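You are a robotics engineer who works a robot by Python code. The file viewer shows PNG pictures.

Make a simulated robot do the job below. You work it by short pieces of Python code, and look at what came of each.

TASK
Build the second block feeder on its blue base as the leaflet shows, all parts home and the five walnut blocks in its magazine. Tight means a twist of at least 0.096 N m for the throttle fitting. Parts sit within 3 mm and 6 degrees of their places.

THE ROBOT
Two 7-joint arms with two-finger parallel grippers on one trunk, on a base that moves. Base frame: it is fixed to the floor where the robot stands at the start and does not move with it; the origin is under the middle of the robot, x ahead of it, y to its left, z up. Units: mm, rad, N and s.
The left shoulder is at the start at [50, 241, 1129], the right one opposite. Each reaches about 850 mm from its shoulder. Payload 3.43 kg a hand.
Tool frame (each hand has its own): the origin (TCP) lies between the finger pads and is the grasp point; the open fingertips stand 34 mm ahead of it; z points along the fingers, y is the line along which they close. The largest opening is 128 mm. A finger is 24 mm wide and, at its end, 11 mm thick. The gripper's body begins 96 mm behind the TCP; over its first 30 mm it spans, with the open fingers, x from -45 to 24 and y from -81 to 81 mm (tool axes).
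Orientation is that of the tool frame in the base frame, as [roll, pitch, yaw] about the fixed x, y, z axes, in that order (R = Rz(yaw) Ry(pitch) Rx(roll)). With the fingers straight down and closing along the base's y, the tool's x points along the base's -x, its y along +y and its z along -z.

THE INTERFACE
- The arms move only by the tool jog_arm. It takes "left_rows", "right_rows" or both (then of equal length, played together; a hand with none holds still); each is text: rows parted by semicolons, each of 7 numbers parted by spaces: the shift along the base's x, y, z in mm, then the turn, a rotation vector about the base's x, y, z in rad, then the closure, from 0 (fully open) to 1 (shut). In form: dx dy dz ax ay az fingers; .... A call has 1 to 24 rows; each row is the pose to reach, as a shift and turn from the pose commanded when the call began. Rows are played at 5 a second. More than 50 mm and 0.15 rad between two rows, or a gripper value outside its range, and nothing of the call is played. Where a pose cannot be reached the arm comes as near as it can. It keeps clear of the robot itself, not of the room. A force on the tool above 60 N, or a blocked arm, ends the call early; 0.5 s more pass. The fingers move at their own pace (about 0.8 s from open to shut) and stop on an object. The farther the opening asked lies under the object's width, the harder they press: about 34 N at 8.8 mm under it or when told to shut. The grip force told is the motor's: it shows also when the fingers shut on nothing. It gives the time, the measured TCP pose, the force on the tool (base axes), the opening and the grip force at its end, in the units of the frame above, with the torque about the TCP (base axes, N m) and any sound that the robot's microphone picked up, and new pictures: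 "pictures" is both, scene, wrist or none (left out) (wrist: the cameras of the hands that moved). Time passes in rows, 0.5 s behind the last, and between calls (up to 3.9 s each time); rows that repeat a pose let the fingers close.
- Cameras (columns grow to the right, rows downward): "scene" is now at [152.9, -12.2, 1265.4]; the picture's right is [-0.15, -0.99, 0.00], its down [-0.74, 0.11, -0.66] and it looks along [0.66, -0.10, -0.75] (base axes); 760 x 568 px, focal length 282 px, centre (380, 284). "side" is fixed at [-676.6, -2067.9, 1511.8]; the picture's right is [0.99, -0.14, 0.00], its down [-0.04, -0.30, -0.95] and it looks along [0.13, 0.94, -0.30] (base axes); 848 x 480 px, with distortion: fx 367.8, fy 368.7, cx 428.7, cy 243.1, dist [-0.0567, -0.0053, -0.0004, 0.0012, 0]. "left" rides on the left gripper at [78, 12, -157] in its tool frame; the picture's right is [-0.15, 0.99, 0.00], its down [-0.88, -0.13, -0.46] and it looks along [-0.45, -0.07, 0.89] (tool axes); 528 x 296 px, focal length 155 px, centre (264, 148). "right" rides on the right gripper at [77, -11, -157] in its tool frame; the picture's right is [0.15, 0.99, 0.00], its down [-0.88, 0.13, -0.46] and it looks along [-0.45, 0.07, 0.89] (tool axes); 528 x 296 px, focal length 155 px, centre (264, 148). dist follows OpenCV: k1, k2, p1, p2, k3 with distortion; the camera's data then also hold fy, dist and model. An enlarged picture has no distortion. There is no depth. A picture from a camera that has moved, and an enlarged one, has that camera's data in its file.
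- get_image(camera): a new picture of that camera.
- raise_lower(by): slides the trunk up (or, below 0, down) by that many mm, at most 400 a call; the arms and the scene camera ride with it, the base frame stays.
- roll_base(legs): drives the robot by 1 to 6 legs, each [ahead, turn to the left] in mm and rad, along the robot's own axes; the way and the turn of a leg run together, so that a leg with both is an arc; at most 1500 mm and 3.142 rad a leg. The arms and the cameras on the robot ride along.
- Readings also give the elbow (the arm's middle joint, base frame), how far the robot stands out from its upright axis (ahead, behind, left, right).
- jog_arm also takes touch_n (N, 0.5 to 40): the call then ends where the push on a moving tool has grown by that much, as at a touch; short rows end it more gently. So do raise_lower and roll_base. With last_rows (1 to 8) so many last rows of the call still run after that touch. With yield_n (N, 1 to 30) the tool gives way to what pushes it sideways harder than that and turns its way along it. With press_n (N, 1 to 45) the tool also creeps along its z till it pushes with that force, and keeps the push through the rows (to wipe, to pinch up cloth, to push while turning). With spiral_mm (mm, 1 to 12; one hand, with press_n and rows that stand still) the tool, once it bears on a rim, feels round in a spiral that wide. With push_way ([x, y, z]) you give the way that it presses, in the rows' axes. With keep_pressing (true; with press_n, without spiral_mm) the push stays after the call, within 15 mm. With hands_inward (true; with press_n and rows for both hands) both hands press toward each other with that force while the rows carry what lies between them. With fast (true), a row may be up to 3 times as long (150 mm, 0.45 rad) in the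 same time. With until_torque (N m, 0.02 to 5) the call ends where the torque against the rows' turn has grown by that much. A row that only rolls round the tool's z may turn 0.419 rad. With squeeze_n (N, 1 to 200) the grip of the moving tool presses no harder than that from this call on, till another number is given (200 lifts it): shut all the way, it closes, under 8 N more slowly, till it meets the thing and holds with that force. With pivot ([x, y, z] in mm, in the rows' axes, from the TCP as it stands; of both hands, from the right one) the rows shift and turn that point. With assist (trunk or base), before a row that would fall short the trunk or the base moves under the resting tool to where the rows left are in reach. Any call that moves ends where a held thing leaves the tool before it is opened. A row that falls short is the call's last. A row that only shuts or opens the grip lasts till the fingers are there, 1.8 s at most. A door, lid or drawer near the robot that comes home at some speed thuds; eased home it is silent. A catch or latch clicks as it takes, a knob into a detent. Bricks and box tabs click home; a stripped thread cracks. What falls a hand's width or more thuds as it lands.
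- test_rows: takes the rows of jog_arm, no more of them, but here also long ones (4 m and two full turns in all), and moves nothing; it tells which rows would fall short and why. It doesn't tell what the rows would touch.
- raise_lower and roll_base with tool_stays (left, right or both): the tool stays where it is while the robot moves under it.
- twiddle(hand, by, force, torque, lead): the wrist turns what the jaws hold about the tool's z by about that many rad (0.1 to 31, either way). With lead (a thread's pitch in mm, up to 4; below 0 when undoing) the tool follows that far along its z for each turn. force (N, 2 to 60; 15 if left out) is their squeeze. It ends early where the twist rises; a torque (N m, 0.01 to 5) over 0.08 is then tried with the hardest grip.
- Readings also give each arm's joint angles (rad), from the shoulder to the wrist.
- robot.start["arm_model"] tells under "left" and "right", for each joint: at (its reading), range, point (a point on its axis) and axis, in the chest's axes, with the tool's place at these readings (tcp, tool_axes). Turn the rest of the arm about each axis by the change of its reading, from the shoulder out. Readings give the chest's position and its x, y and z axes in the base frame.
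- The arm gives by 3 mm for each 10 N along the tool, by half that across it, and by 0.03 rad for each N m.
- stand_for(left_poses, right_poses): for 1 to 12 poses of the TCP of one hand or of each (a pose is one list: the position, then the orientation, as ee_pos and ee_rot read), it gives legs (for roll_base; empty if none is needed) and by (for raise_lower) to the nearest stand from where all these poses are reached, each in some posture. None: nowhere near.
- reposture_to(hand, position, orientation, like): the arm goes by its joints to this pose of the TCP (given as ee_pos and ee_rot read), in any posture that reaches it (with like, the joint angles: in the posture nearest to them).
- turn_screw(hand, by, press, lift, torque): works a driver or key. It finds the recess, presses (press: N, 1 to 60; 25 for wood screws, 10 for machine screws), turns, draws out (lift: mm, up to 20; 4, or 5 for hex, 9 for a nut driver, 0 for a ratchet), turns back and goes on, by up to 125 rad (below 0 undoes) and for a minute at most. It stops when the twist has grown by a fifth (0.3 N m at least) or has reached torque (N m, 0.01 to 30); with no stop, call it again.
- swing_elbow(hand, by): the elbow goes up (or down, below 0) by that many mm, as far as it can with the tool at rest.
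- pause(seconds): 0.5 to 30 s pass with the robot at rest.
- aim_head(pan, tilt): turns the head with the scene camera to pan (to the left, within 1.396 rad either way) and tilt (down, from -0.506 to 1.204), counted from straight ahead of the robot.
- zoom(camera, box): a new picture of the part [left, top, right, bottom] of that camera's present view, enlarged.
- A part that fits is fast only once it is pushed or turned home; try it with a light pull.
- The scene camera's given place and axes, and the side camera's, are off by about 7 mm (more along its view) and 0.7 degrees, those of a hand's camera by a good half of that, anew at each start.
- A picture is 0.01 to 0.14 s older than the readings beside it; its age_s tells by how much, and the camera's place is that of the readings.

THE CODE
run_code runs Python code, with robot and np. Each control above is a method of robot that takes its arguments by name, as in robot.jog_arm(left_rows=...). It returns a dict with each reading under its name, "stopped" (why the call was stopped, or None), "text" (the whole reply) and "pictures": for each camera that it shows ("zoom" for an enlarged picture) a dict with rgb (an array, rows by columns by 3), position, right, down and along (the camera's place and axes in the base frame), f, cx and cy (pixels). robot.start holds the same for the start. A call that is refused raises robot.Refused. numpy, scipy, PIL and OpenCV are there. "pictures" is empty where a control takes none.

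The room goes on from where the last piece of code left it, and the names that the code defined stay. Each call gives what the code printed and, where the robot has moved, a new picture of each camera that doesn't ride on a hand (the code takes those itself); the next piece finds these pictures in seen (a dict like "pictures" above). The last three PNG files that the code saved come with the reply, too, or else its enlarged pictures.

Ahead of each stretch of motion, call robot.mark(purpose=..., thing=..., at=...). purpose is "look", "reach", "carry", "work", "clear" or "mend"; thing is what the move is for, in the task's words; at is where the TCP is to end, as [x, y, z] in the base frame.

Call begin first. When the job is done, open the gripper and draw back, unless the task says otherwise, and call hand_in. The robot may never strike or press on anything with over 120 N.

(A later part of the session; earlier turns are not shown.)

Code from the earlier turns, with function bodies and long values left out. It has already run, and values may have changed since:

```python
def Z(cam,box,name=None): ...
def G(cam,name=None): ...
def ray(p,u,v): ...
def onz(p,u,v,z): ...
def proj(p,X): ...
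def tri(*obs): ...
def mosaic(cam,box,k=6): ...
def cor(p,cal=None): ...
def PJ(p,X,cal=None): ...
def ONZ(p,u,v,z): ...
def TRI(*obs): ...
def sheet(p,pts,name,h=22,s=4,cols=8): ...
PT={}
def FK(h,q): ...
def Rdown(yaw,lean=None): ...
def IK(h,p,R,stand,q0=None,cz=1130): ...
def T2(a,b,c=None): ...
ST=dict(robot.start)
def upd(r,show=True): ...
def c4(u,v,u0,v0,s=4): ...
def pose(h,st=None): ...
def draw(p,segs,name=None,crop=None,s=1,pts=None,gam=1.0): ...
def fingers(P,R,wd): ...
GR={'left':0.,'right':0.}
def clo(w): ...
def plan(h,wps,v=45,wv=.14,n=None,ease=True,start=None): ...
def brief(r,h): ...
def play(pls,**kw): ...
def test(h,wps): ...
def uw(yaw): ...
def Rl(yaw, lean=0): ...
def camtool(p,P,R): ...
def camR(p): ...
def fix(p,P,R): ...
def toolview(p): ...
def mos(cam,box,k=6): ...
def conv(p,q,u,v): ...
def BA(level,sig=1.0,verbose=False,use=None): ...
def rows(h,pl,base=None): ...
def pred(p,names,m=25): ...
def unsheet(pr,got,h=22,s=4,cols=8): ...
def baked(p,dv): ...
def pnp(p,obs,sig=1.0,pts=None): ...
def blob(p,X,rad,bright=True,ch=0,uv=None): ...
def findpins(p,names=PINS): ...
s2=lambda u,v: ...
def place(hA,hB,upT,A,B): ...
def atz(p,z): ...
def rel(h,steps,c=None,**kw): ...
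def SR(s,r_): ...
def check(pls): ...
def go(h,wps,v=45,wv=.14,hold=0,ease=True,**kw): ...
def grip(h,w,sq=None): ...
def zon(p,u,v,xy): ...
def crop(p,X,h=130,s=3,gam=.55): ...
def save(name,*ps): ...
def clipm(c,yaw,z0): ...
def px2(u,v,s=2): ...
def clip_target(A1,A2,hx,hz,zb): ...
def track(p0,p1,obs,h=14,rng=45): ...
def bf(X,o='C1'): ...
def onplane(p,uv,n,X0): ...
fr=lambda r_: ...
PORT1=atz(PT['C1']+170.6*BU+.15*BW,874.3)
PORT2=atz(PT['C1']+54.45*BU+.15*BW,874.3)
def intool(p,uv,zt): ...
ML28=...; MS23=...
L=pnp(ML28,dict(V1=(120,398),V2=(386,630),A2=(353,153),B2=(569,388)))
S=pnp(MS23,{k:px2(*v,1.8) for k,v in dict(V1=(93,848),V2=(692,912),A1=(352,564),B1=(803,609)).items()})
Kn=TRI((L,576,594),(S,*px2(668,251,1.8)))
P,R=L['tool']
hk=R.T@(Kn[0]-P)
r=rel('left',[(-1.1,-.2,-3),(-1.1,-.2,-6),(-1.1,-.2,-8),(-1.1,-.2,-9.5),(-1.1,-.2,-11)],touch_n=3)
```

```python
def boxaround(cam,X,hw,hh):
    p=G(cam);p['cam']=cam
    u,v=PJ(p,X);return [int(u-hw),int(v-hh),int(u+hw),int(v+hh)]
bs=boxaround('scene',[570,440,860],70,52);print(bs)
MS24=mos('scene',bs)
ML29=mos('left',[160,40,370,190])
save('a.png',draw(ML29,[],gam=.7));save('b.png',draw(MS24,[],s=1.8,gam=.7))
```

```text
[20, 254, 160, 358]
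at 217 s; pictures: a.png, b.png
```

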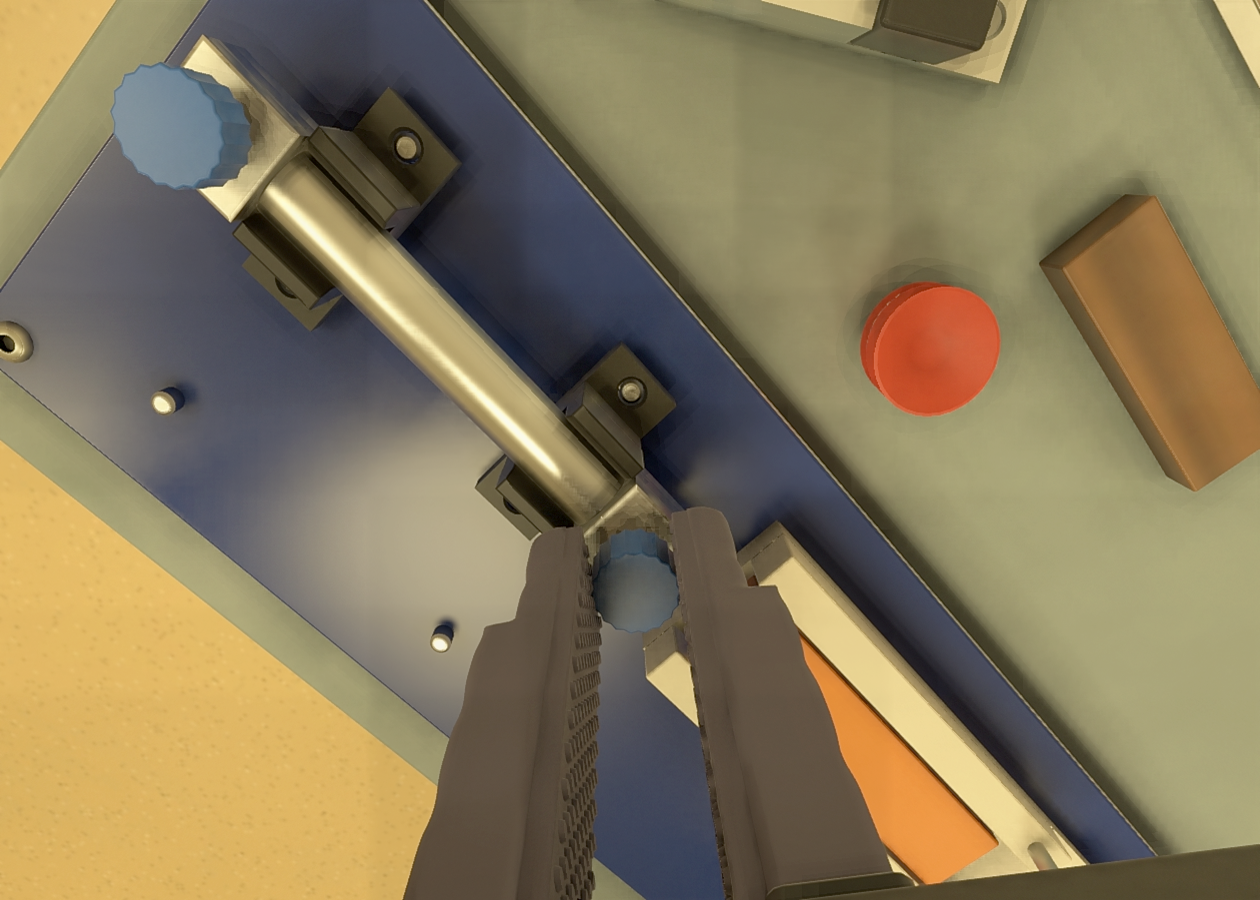

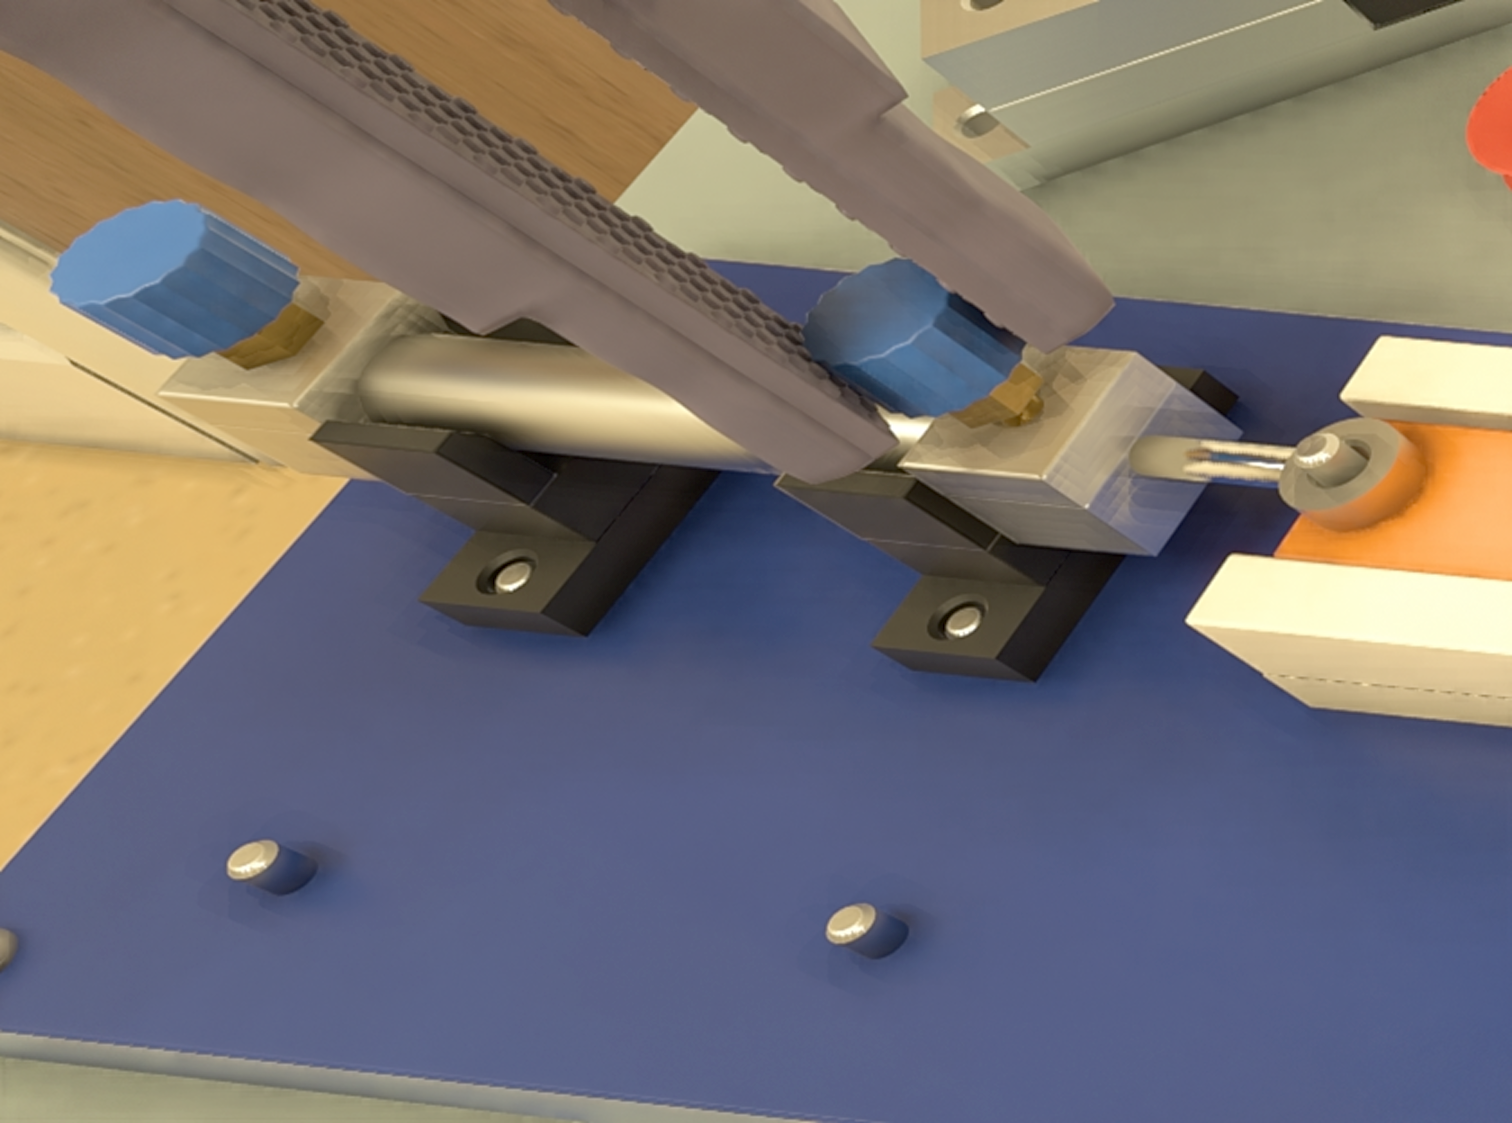

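```python
L=pnp(ML29,dict(V1=(164,402),V2=(440,642),A2=(406,146),B2=(631,392)))
S=pnp(MS24,{k:px2(*v,1.8) for k,v in dict(V1=(252,859),V2=(851,923),A1=(512,576),B1=(962,620)).items()})
Kn=TRI((L,636,594),(S,*px2(882,311,1.8)));print(Kn,L['tool'][0],PORT2)
print(TRI((L,173,125),(S,*px2(128,252,1.8))))
P,R=L['tool'];hk=R.T@(Kn[0]-P);print(hk)
```

```text
pnp left dv [-0.65 -0.68 -0.09] [ 0.29 -0.44 -0.74] res {'V1': [-1.0, 0.4], 'V2': [0.7, 0.1], 'A2': [0.9, 0.5], 'B2': [-0.8, -1.5]}
pnp scene dv [ 0.24 -0.04  0.14] [-1.25  0.8   0.88] res {'V1': [-2.0, -0.7], 'V2': [-1.2, -1.1], 'A1': [1.9, 0.7], 'B1': [1.8, 1.3]}
(array([592.18, 403.63, 898.89]), [0.1, 0.1]) [592.8  404.81 922.26] [592.62 404.11 874.3 ]
(array([594.65, 520.49, 895.54]), [0.4, 0.4])
[-1.34  0.17 23.37]
at 217 s; pictures: none, as the robot has not moved
```

```python
P,R=pose('left');ax=R[:,2]
robot.mark(purpose='work',thing='second throttle fitting',at=[592.6,404,921.5])
r=rel('left',[(.25,-.25,0,*(ax*a)) for a in [0,0]+list(np.arange(1,10)*.4)],press_n=4,pivot=(R@[-1.1,0,0]).tolist(),until_torque=.12)
print(r['text'][:600])
ML30=mos('left',[160,40,370,190]);MS25=mos('scene',bs)
save('a.png',draw(ML30,[],gam=.7));save('b.png',draw(MS25,[],s=1.8,gam=.7))
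```

```text
t=220.5 left pos [591.1 403.7 922. ] rot [-3.134, 0.013, -2.649] F [4.7, -0.5, 0.9] T [0.01, 0.05, 0.05] w 17.6 g 20.3 q [1.349, 1.454, -1.213, 1.983, -1.541, 1.693, -2.203] elbow [311.8, 510.4, 1119.4] chest [251.1, -39.6, 1121.2] stopped: None
   >> left joints allow a turn about the tool's z of: [0.698, -5.061]
clock: 220.5
left_ee_pos: [591.1, 403.7, 922.0]
left_ee_rot: [-3.134, 0.013, -2.649]
left_contact_force: [4.7, -0.5, 0.9]
left_torque: [0.01, 0.05, 0.05]
left_width: 17.6
left_grip_force: 20.3
left_joint angles: [1.349, 1.454, -1.213, 1.983, -1.541, 1.693, -2.203]
left_elbow: [311.8, 510.4, 1119.4]
right_ee_pos: [614.1, -460.8, 1010.3]
right_ee_rot: [-3.136, -0.003, 2.663]
right_contact_force: [-0.3, 0.7, -0.4]
right_torque: [0.02, -0.01, 0.02]
right_width: 69.9
right_grip_force: 0.1
right_joint angles: [2.232, 1.562, -1.81, 1.977, -1.391, 1.962, -2.133]
right_elbow: [367.4, -584.0, 1129.3]
le
at 220 s; pictures: scene, side, a.png, b.png
```

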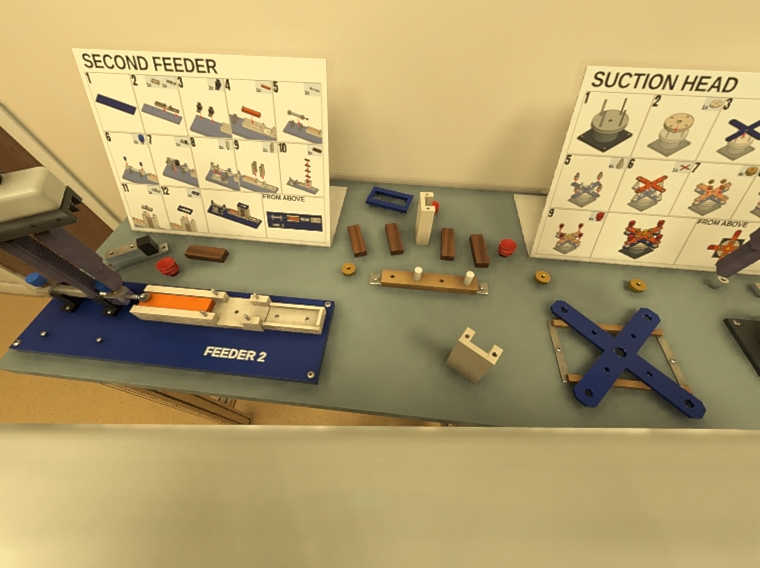

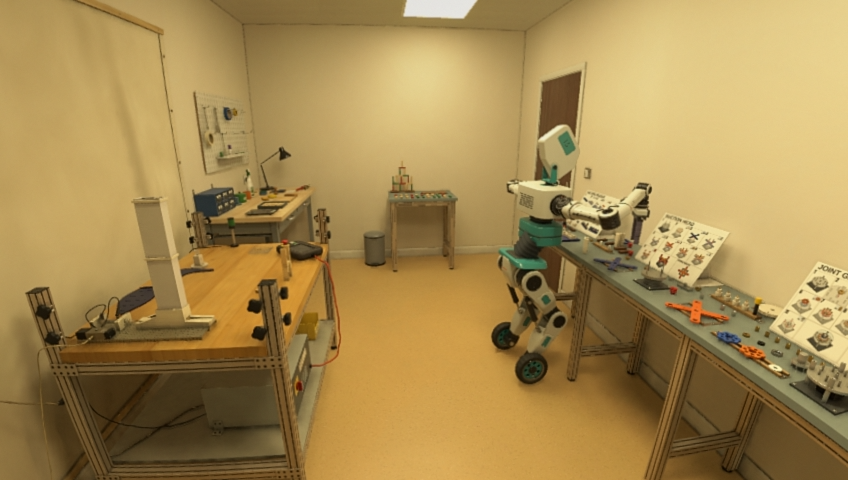

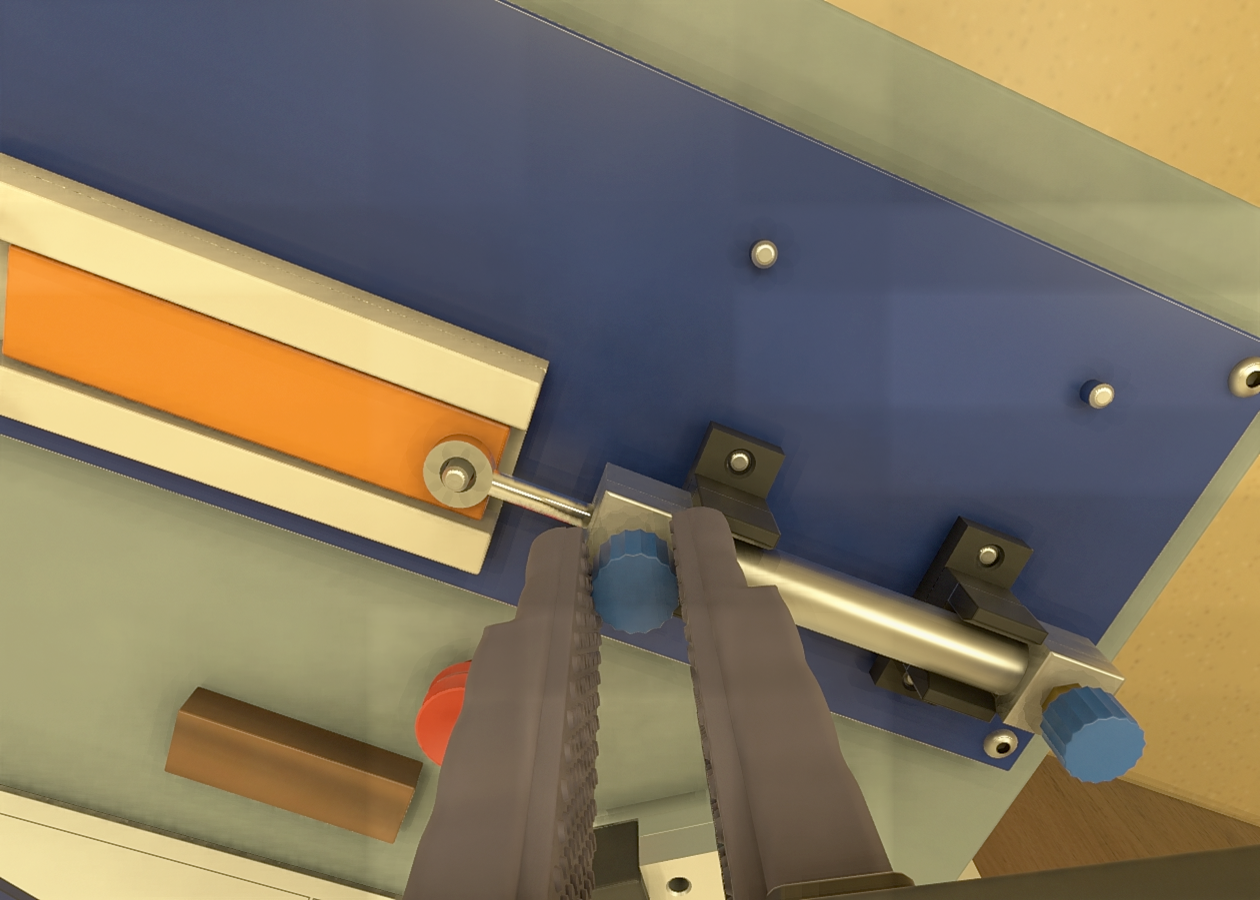

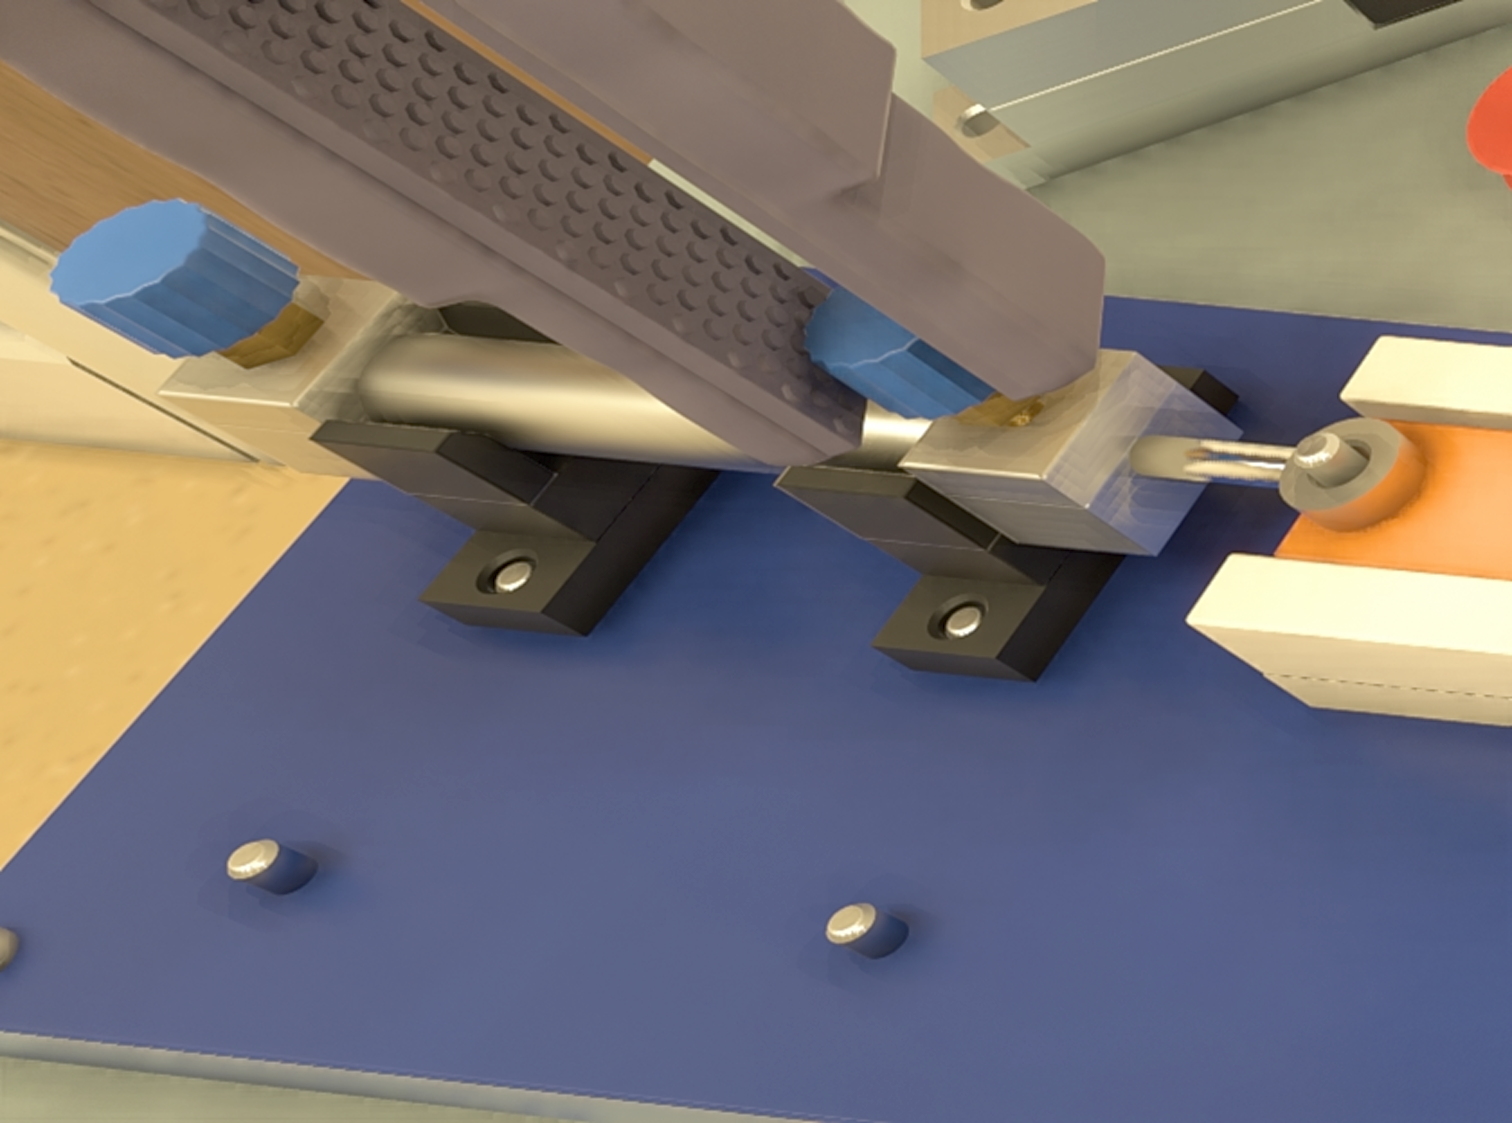

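```python
L=pnp(ML30,dict(V1=(1101,395),V2=(764,254),B1=(740,460),A1=(988,554)))
Pt,R=L['tool'];print(Pt,ONZ(L,635,595,898.5))
d=np.array([592.4,403.9])-Pt[:2]+np.array(ST['left_contact_force'][:2])*0.15
print(d)
d=np.clip(d,-1.8,1.8)
rel('left',[(0,0,0)],c=clo(27))
r=rel('left',[(d[0]*a/3.6,d[1]*a/3.6,0,0,0,a) for a in np.arange(1,10)*.4])
ML31=mos('left',[160,40,370,190])
save('a.png',draw(ML31,[],gam=.7))
```

```text
pnp left dv [ 0.07  0.05 -0.02] [ 0.15  0.11 -0.15] res {'V1': [0.8, -0.1], 'V2': [0.1, 0.3], 'B1': [-0.2, 0.4], 'A1': [-0.7, -0.7]}
[591.22 403.64 921.73] [592.96 404.11 898.5 ]
[1.89 0.19]
t=221.6 left pos [591.  403.8 922. ] rot [-3.134, 0.013, -2.65] F [-0.2, -1.5, -0.3] T [-0.02, 0.01, 0.04] w 26.6 g 0.0 q [1.349, 1.452, -1.211, 1.981, -1.543, 1.695, -2.204] elbow [312.4, 517.3, 1114.5] chest [250.8, -39.5, 1121.2] stopped: None
   >> left joints allow a turn about the tool's z of: [0.698, -5.061]
t=223.9 left pos [592.3 403.8 919.3] rot [-3.137, 0.005, 0.959] F [0.5, -0.1, -0.4] T [-0.01, 0.02, 0.02] w 26.6 g 0.1 q [1.237, 1.428, -1.105, 1.962, -1.56, 1.719, 1.403] elbow [317.2, 513.7, 1112.0] chest [251.3, -40.1, 1123.8] stopped: None
   >> left joints allow a turn about the tool's z of: [4.363, -1.571]
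at 224 s; pictures: scene, side, a.png
```

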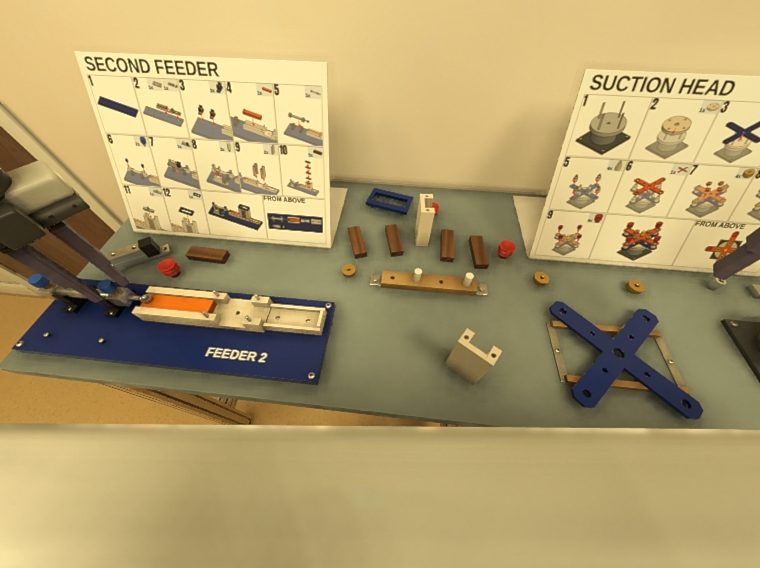

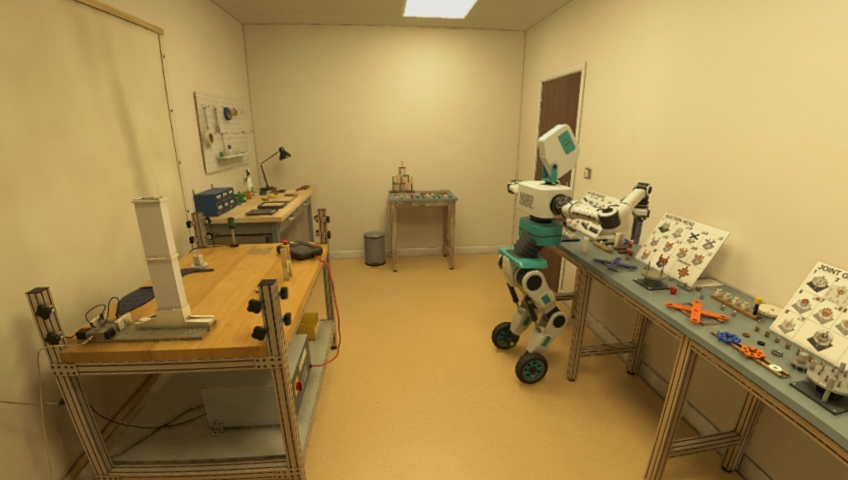

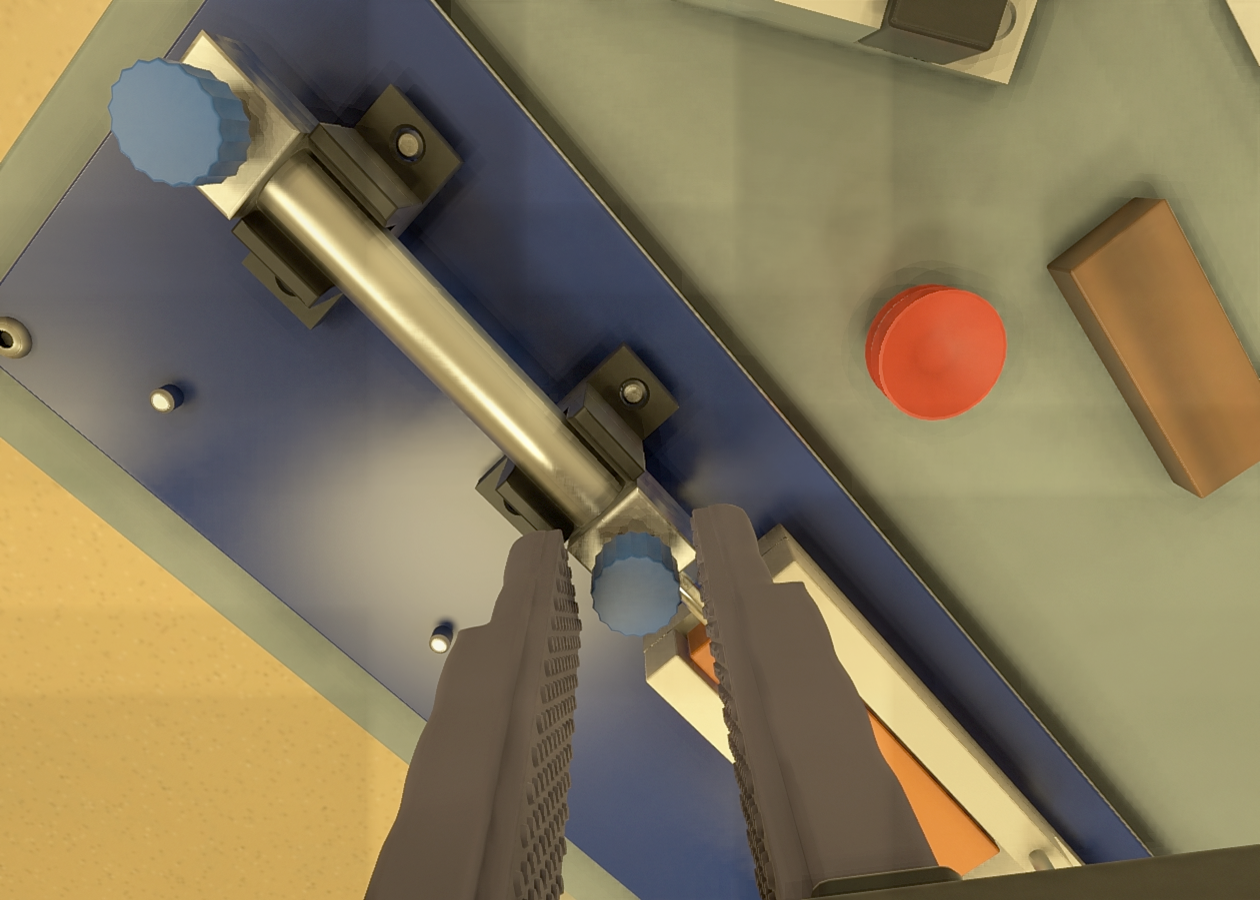

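```python
r=upd(robot.twiddle(hand='left',by=31,force=15,torque=0.13,lead=0.8))
GR['left']=clo(ST['left_width'])
ML32=mos('left',[160,40,370,190]);MS26=mos('scene',bs)
save('a.png',draw(ML32,[],gam=.7));save('b.png',draw(MS26,[],s=1.8,gam=.7))
```

```text
clock: 298.1
left_ee_pos: [592.3, 403.9, 917.5]
left_ee_rot: [3.138, 0.018, -0.685]
left_contact_force: [0.3, 0.0, 0.0]
left_mean force: [-0.1, 0.17, -0.11]
left_torque: [-0.02, 0.01, 0.02]
left_width: 29.1
left_grip_force: 0.1
left_joint angles: [0.768, 1.333, -0.564, 1.96, -1.649, 1.855, -0.241]
left_elbow: [326.2, 507.5, 1080.4]
right_ee_pos: [613.8, -460.6, 1010.5]
right_ee_rot: [-3.136, -0.003, 2.663]
right_contact_force: [-0.4, -0.5, 0.5]
right_mean force: [0.18, 0.12, -0.06]
right_torque: [0.04, 0.01, -0.02]
right_width: 69.9
right_grip_force: 0.0
right_joint angles: [2.227, 1.567, -1.815, 1.983, -1.396, 1.951, -2.135]
right_elbow: [362.6, -583.4, 1134.6]
trunk travel left (down, up): [-296.0, 105.0]
robot x, y, heading: [252.1, -40.8, 0.083]
stands out: [449.0, 280.0, 607.0, 609.0]
chest position: [251.3, -40.1, 1123.8]
chest axes: [[0.9966, 0.0818, 0.0], [-0.0818, 0.9966, 0.0], [0.0, 0.0, 1.0]]
head pan, tilt: [0.002, 0.977]
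fingers rolled: 21.118
strokes: 9
stopped: the twist at the wrist rose to the torque asked for
at 298 s; pictures: scene, side, a.png, b.png
```

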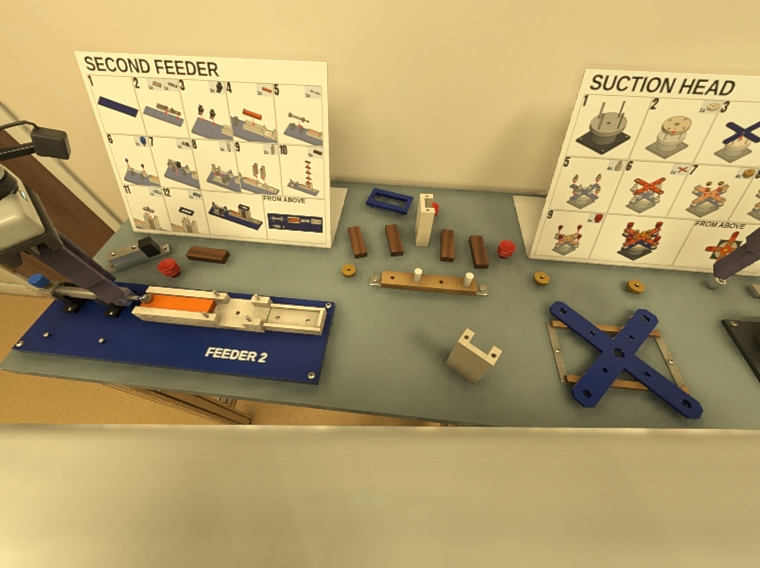

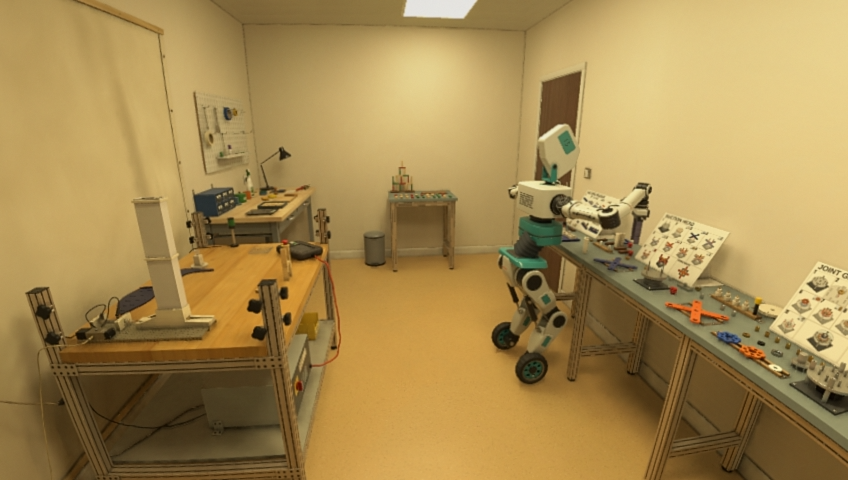

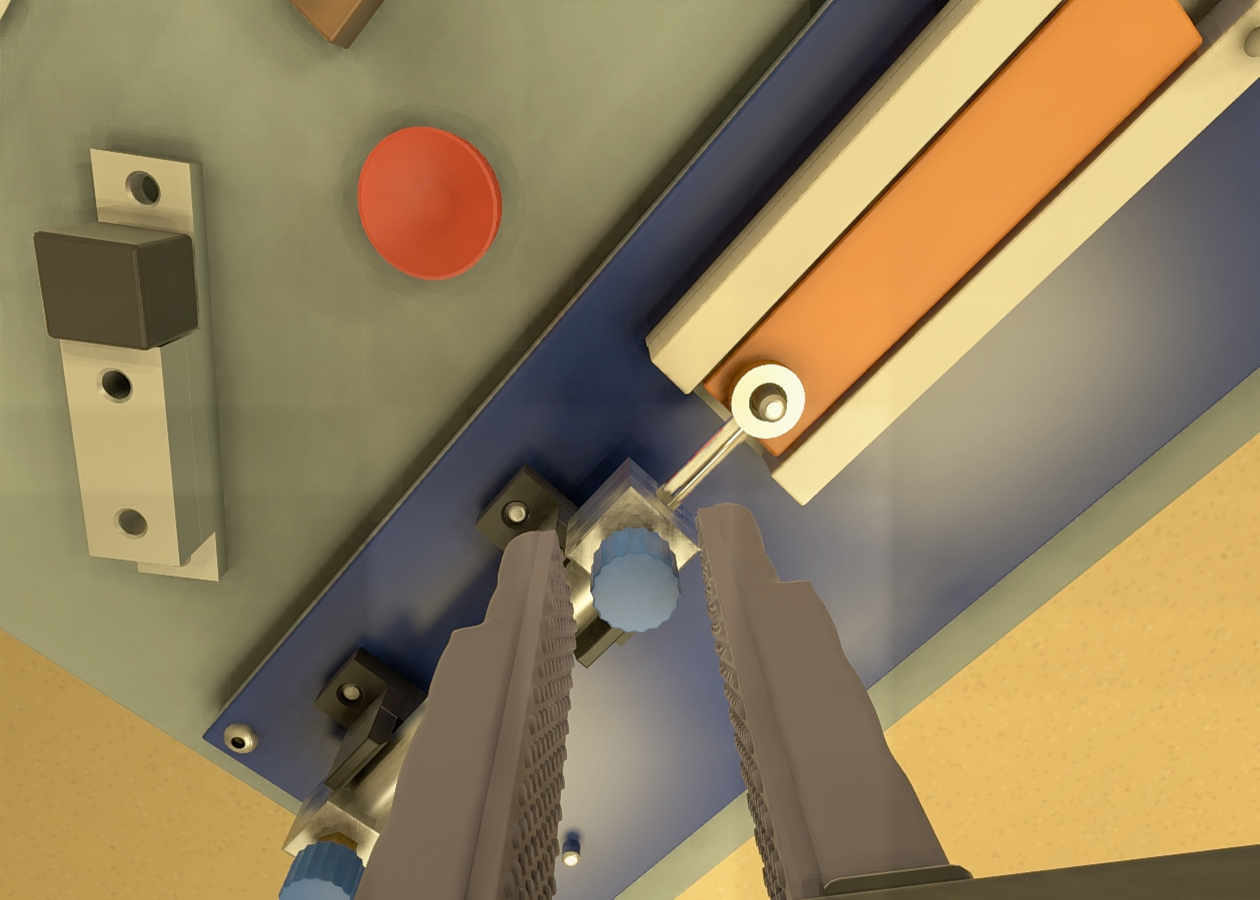

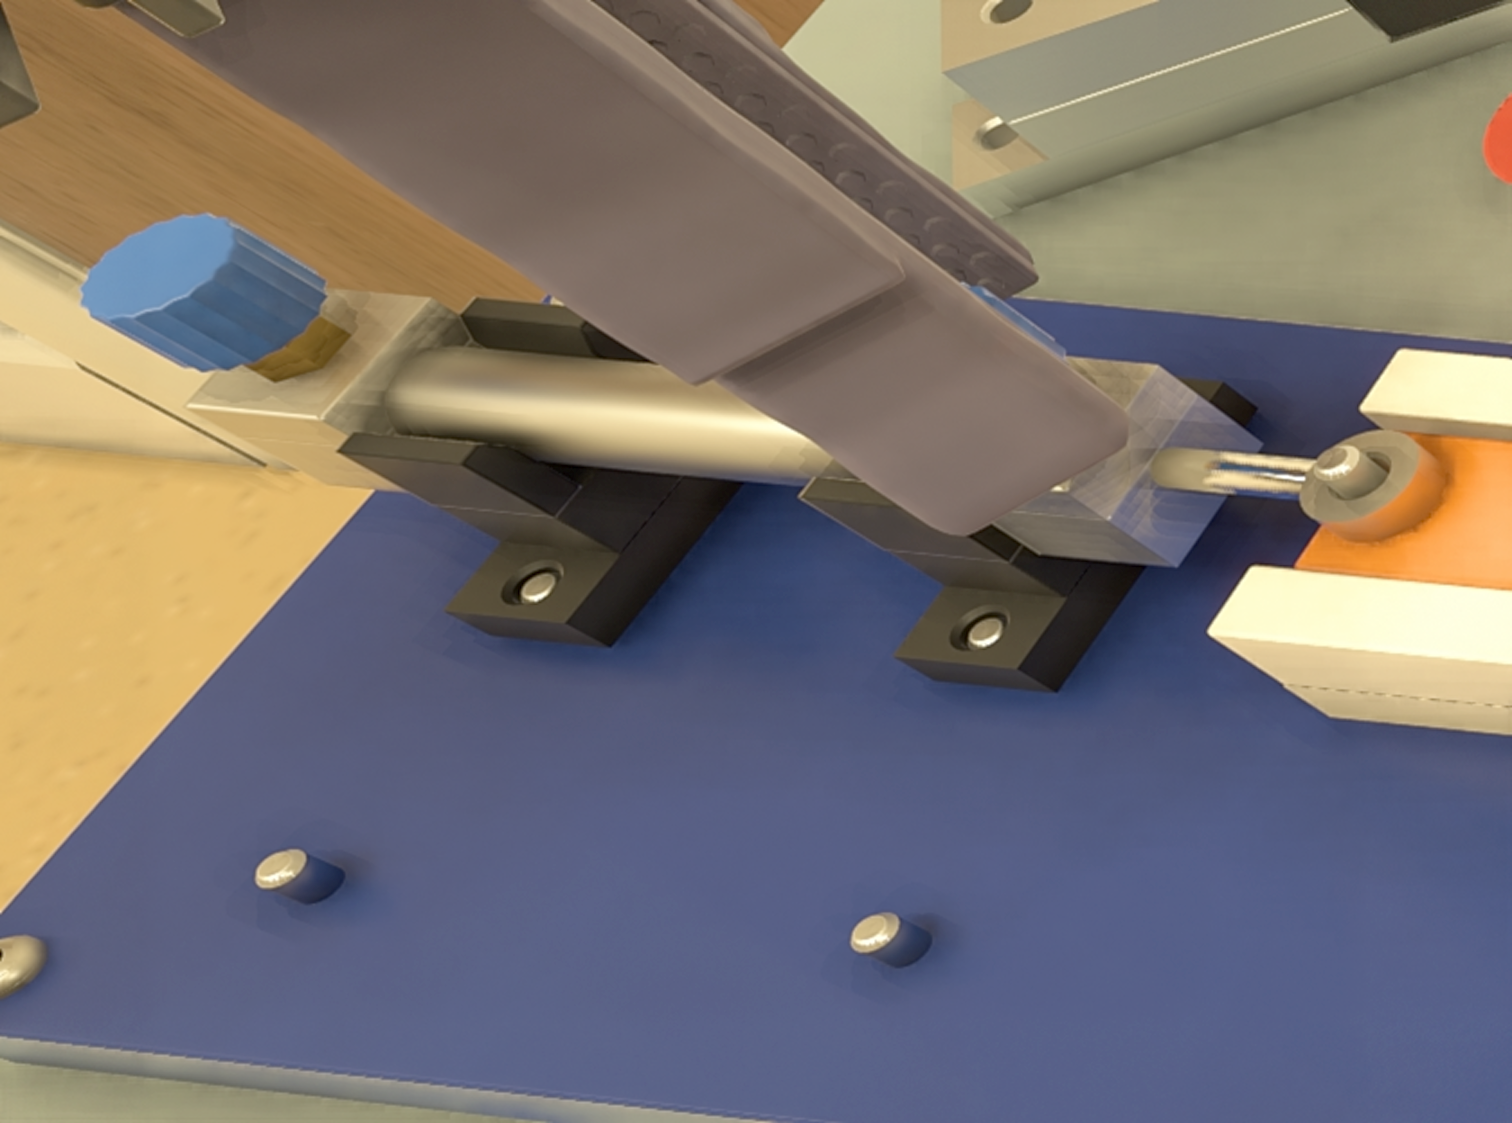

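```python
grip('left',0,200)
P,R=pose('left');ax=R[:,2];T0=np.array(ST['left_torque']);y0=ST['left_ee_rot'][2]
r=rel('left',[(0,0,0,*(ax*a)) for a in np.arange(1,17)*.012],until_torque=.125)
print(T0,ST['left_torque'],y0,ST['left_ee_rot'][2]);print(r['text'][:300])
```

```text
t=298.9 left pos [592.3 403.9 917.5] rot [3.138, 0.018, -0.685] F [0.5, 0.1, 0.5] T [-0.02, 0.0, 0.01] w 17.7 g 34.1 q [0.768, 1.333, -0.564, 1.96, -1.649, 1.855, -0.241] elbow [326.2, 507.5, 1080.4] chest [251.3, -40.1, 1123.8] stopped: None
   >> left joints allow a turn about the tool's z of: [2.618, -3.142]
t=299.8 left pos [592.3 403.9 917.5] rot [3.139, 0.018, -0.695] F [-0.1, 0.0, 0.1] T [0.01, -0.01, -0.13] w 17.7 g 34.3 q [0.768, 1.333, -0.564, 1.96, -1.649, 1.854, -0.25] elbow [326.2, 507.5, 1080.4] chest [251.3, -40.0, 1123.8] stopped: stopped in row 3 (left hand): the torque grew by the amount asked; the commanded pose is now the measured one
   >> left joints allow a turn about the tool's z of: [2.618, -3.142] | stopped in row 3 (left hand): the torque grew by the amount asked; the commanded pose is now the measured one
[-0.02  0.    0.01] [0.01, -0.01, -0.13] -0.685 -0.695
clock: 299.8
left_ee_pos: [592.3, 403.9, 917.5]
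left_ee_rot: [3.139, 0.018, -0.695]
left_contact_force: [-0.1, 0.0, 0.1]
left_torque: [0.01, -0.01, -0.13]
left_width: 17.7
left_grip_force: 34.3
left_joint angles: [0.768, 1.333, -0.564, 1.96, -1.649, 1.854, -0.25]
left_elbow: [326.2, 507.5, 1080.4]
r
at 300 s; pictures: scene, side
```

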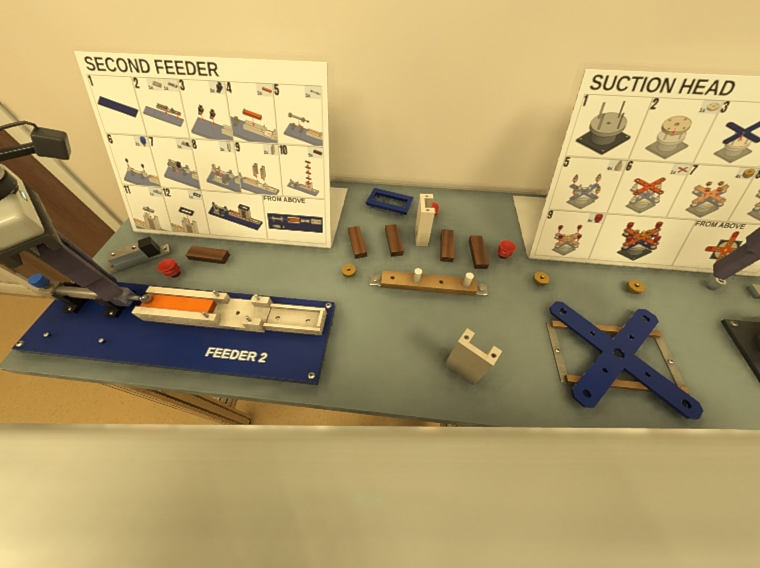

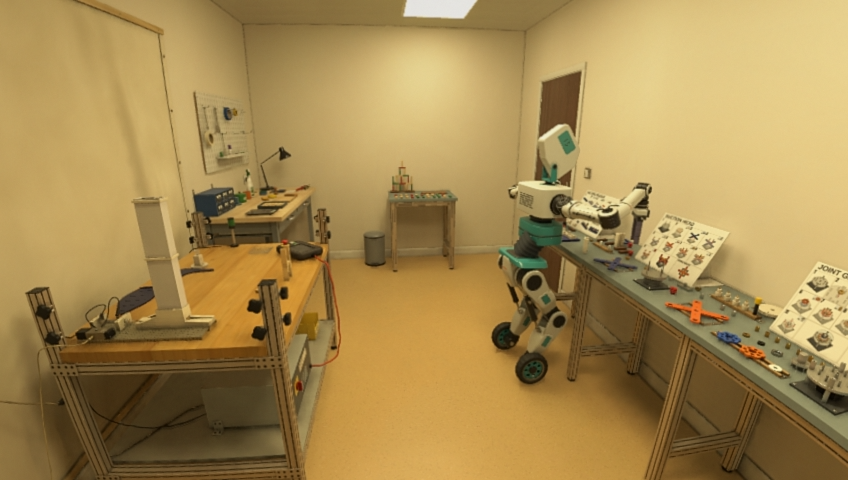

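```python
ML33=mos('left',[140,40,370,190])
MS27=mos('scene',[10,225,220,360])
save('a.png',draw(ML33,[],gam=.7));save('b.png',draw(MS27,[],s=1.3,gam=.7))
lf=mos('scene',[105,125,330,238]);save('c.png',draw(lf,[],s=1.3))
```

```text
at 300 s; pictures: a.png, b.png, c.png
```

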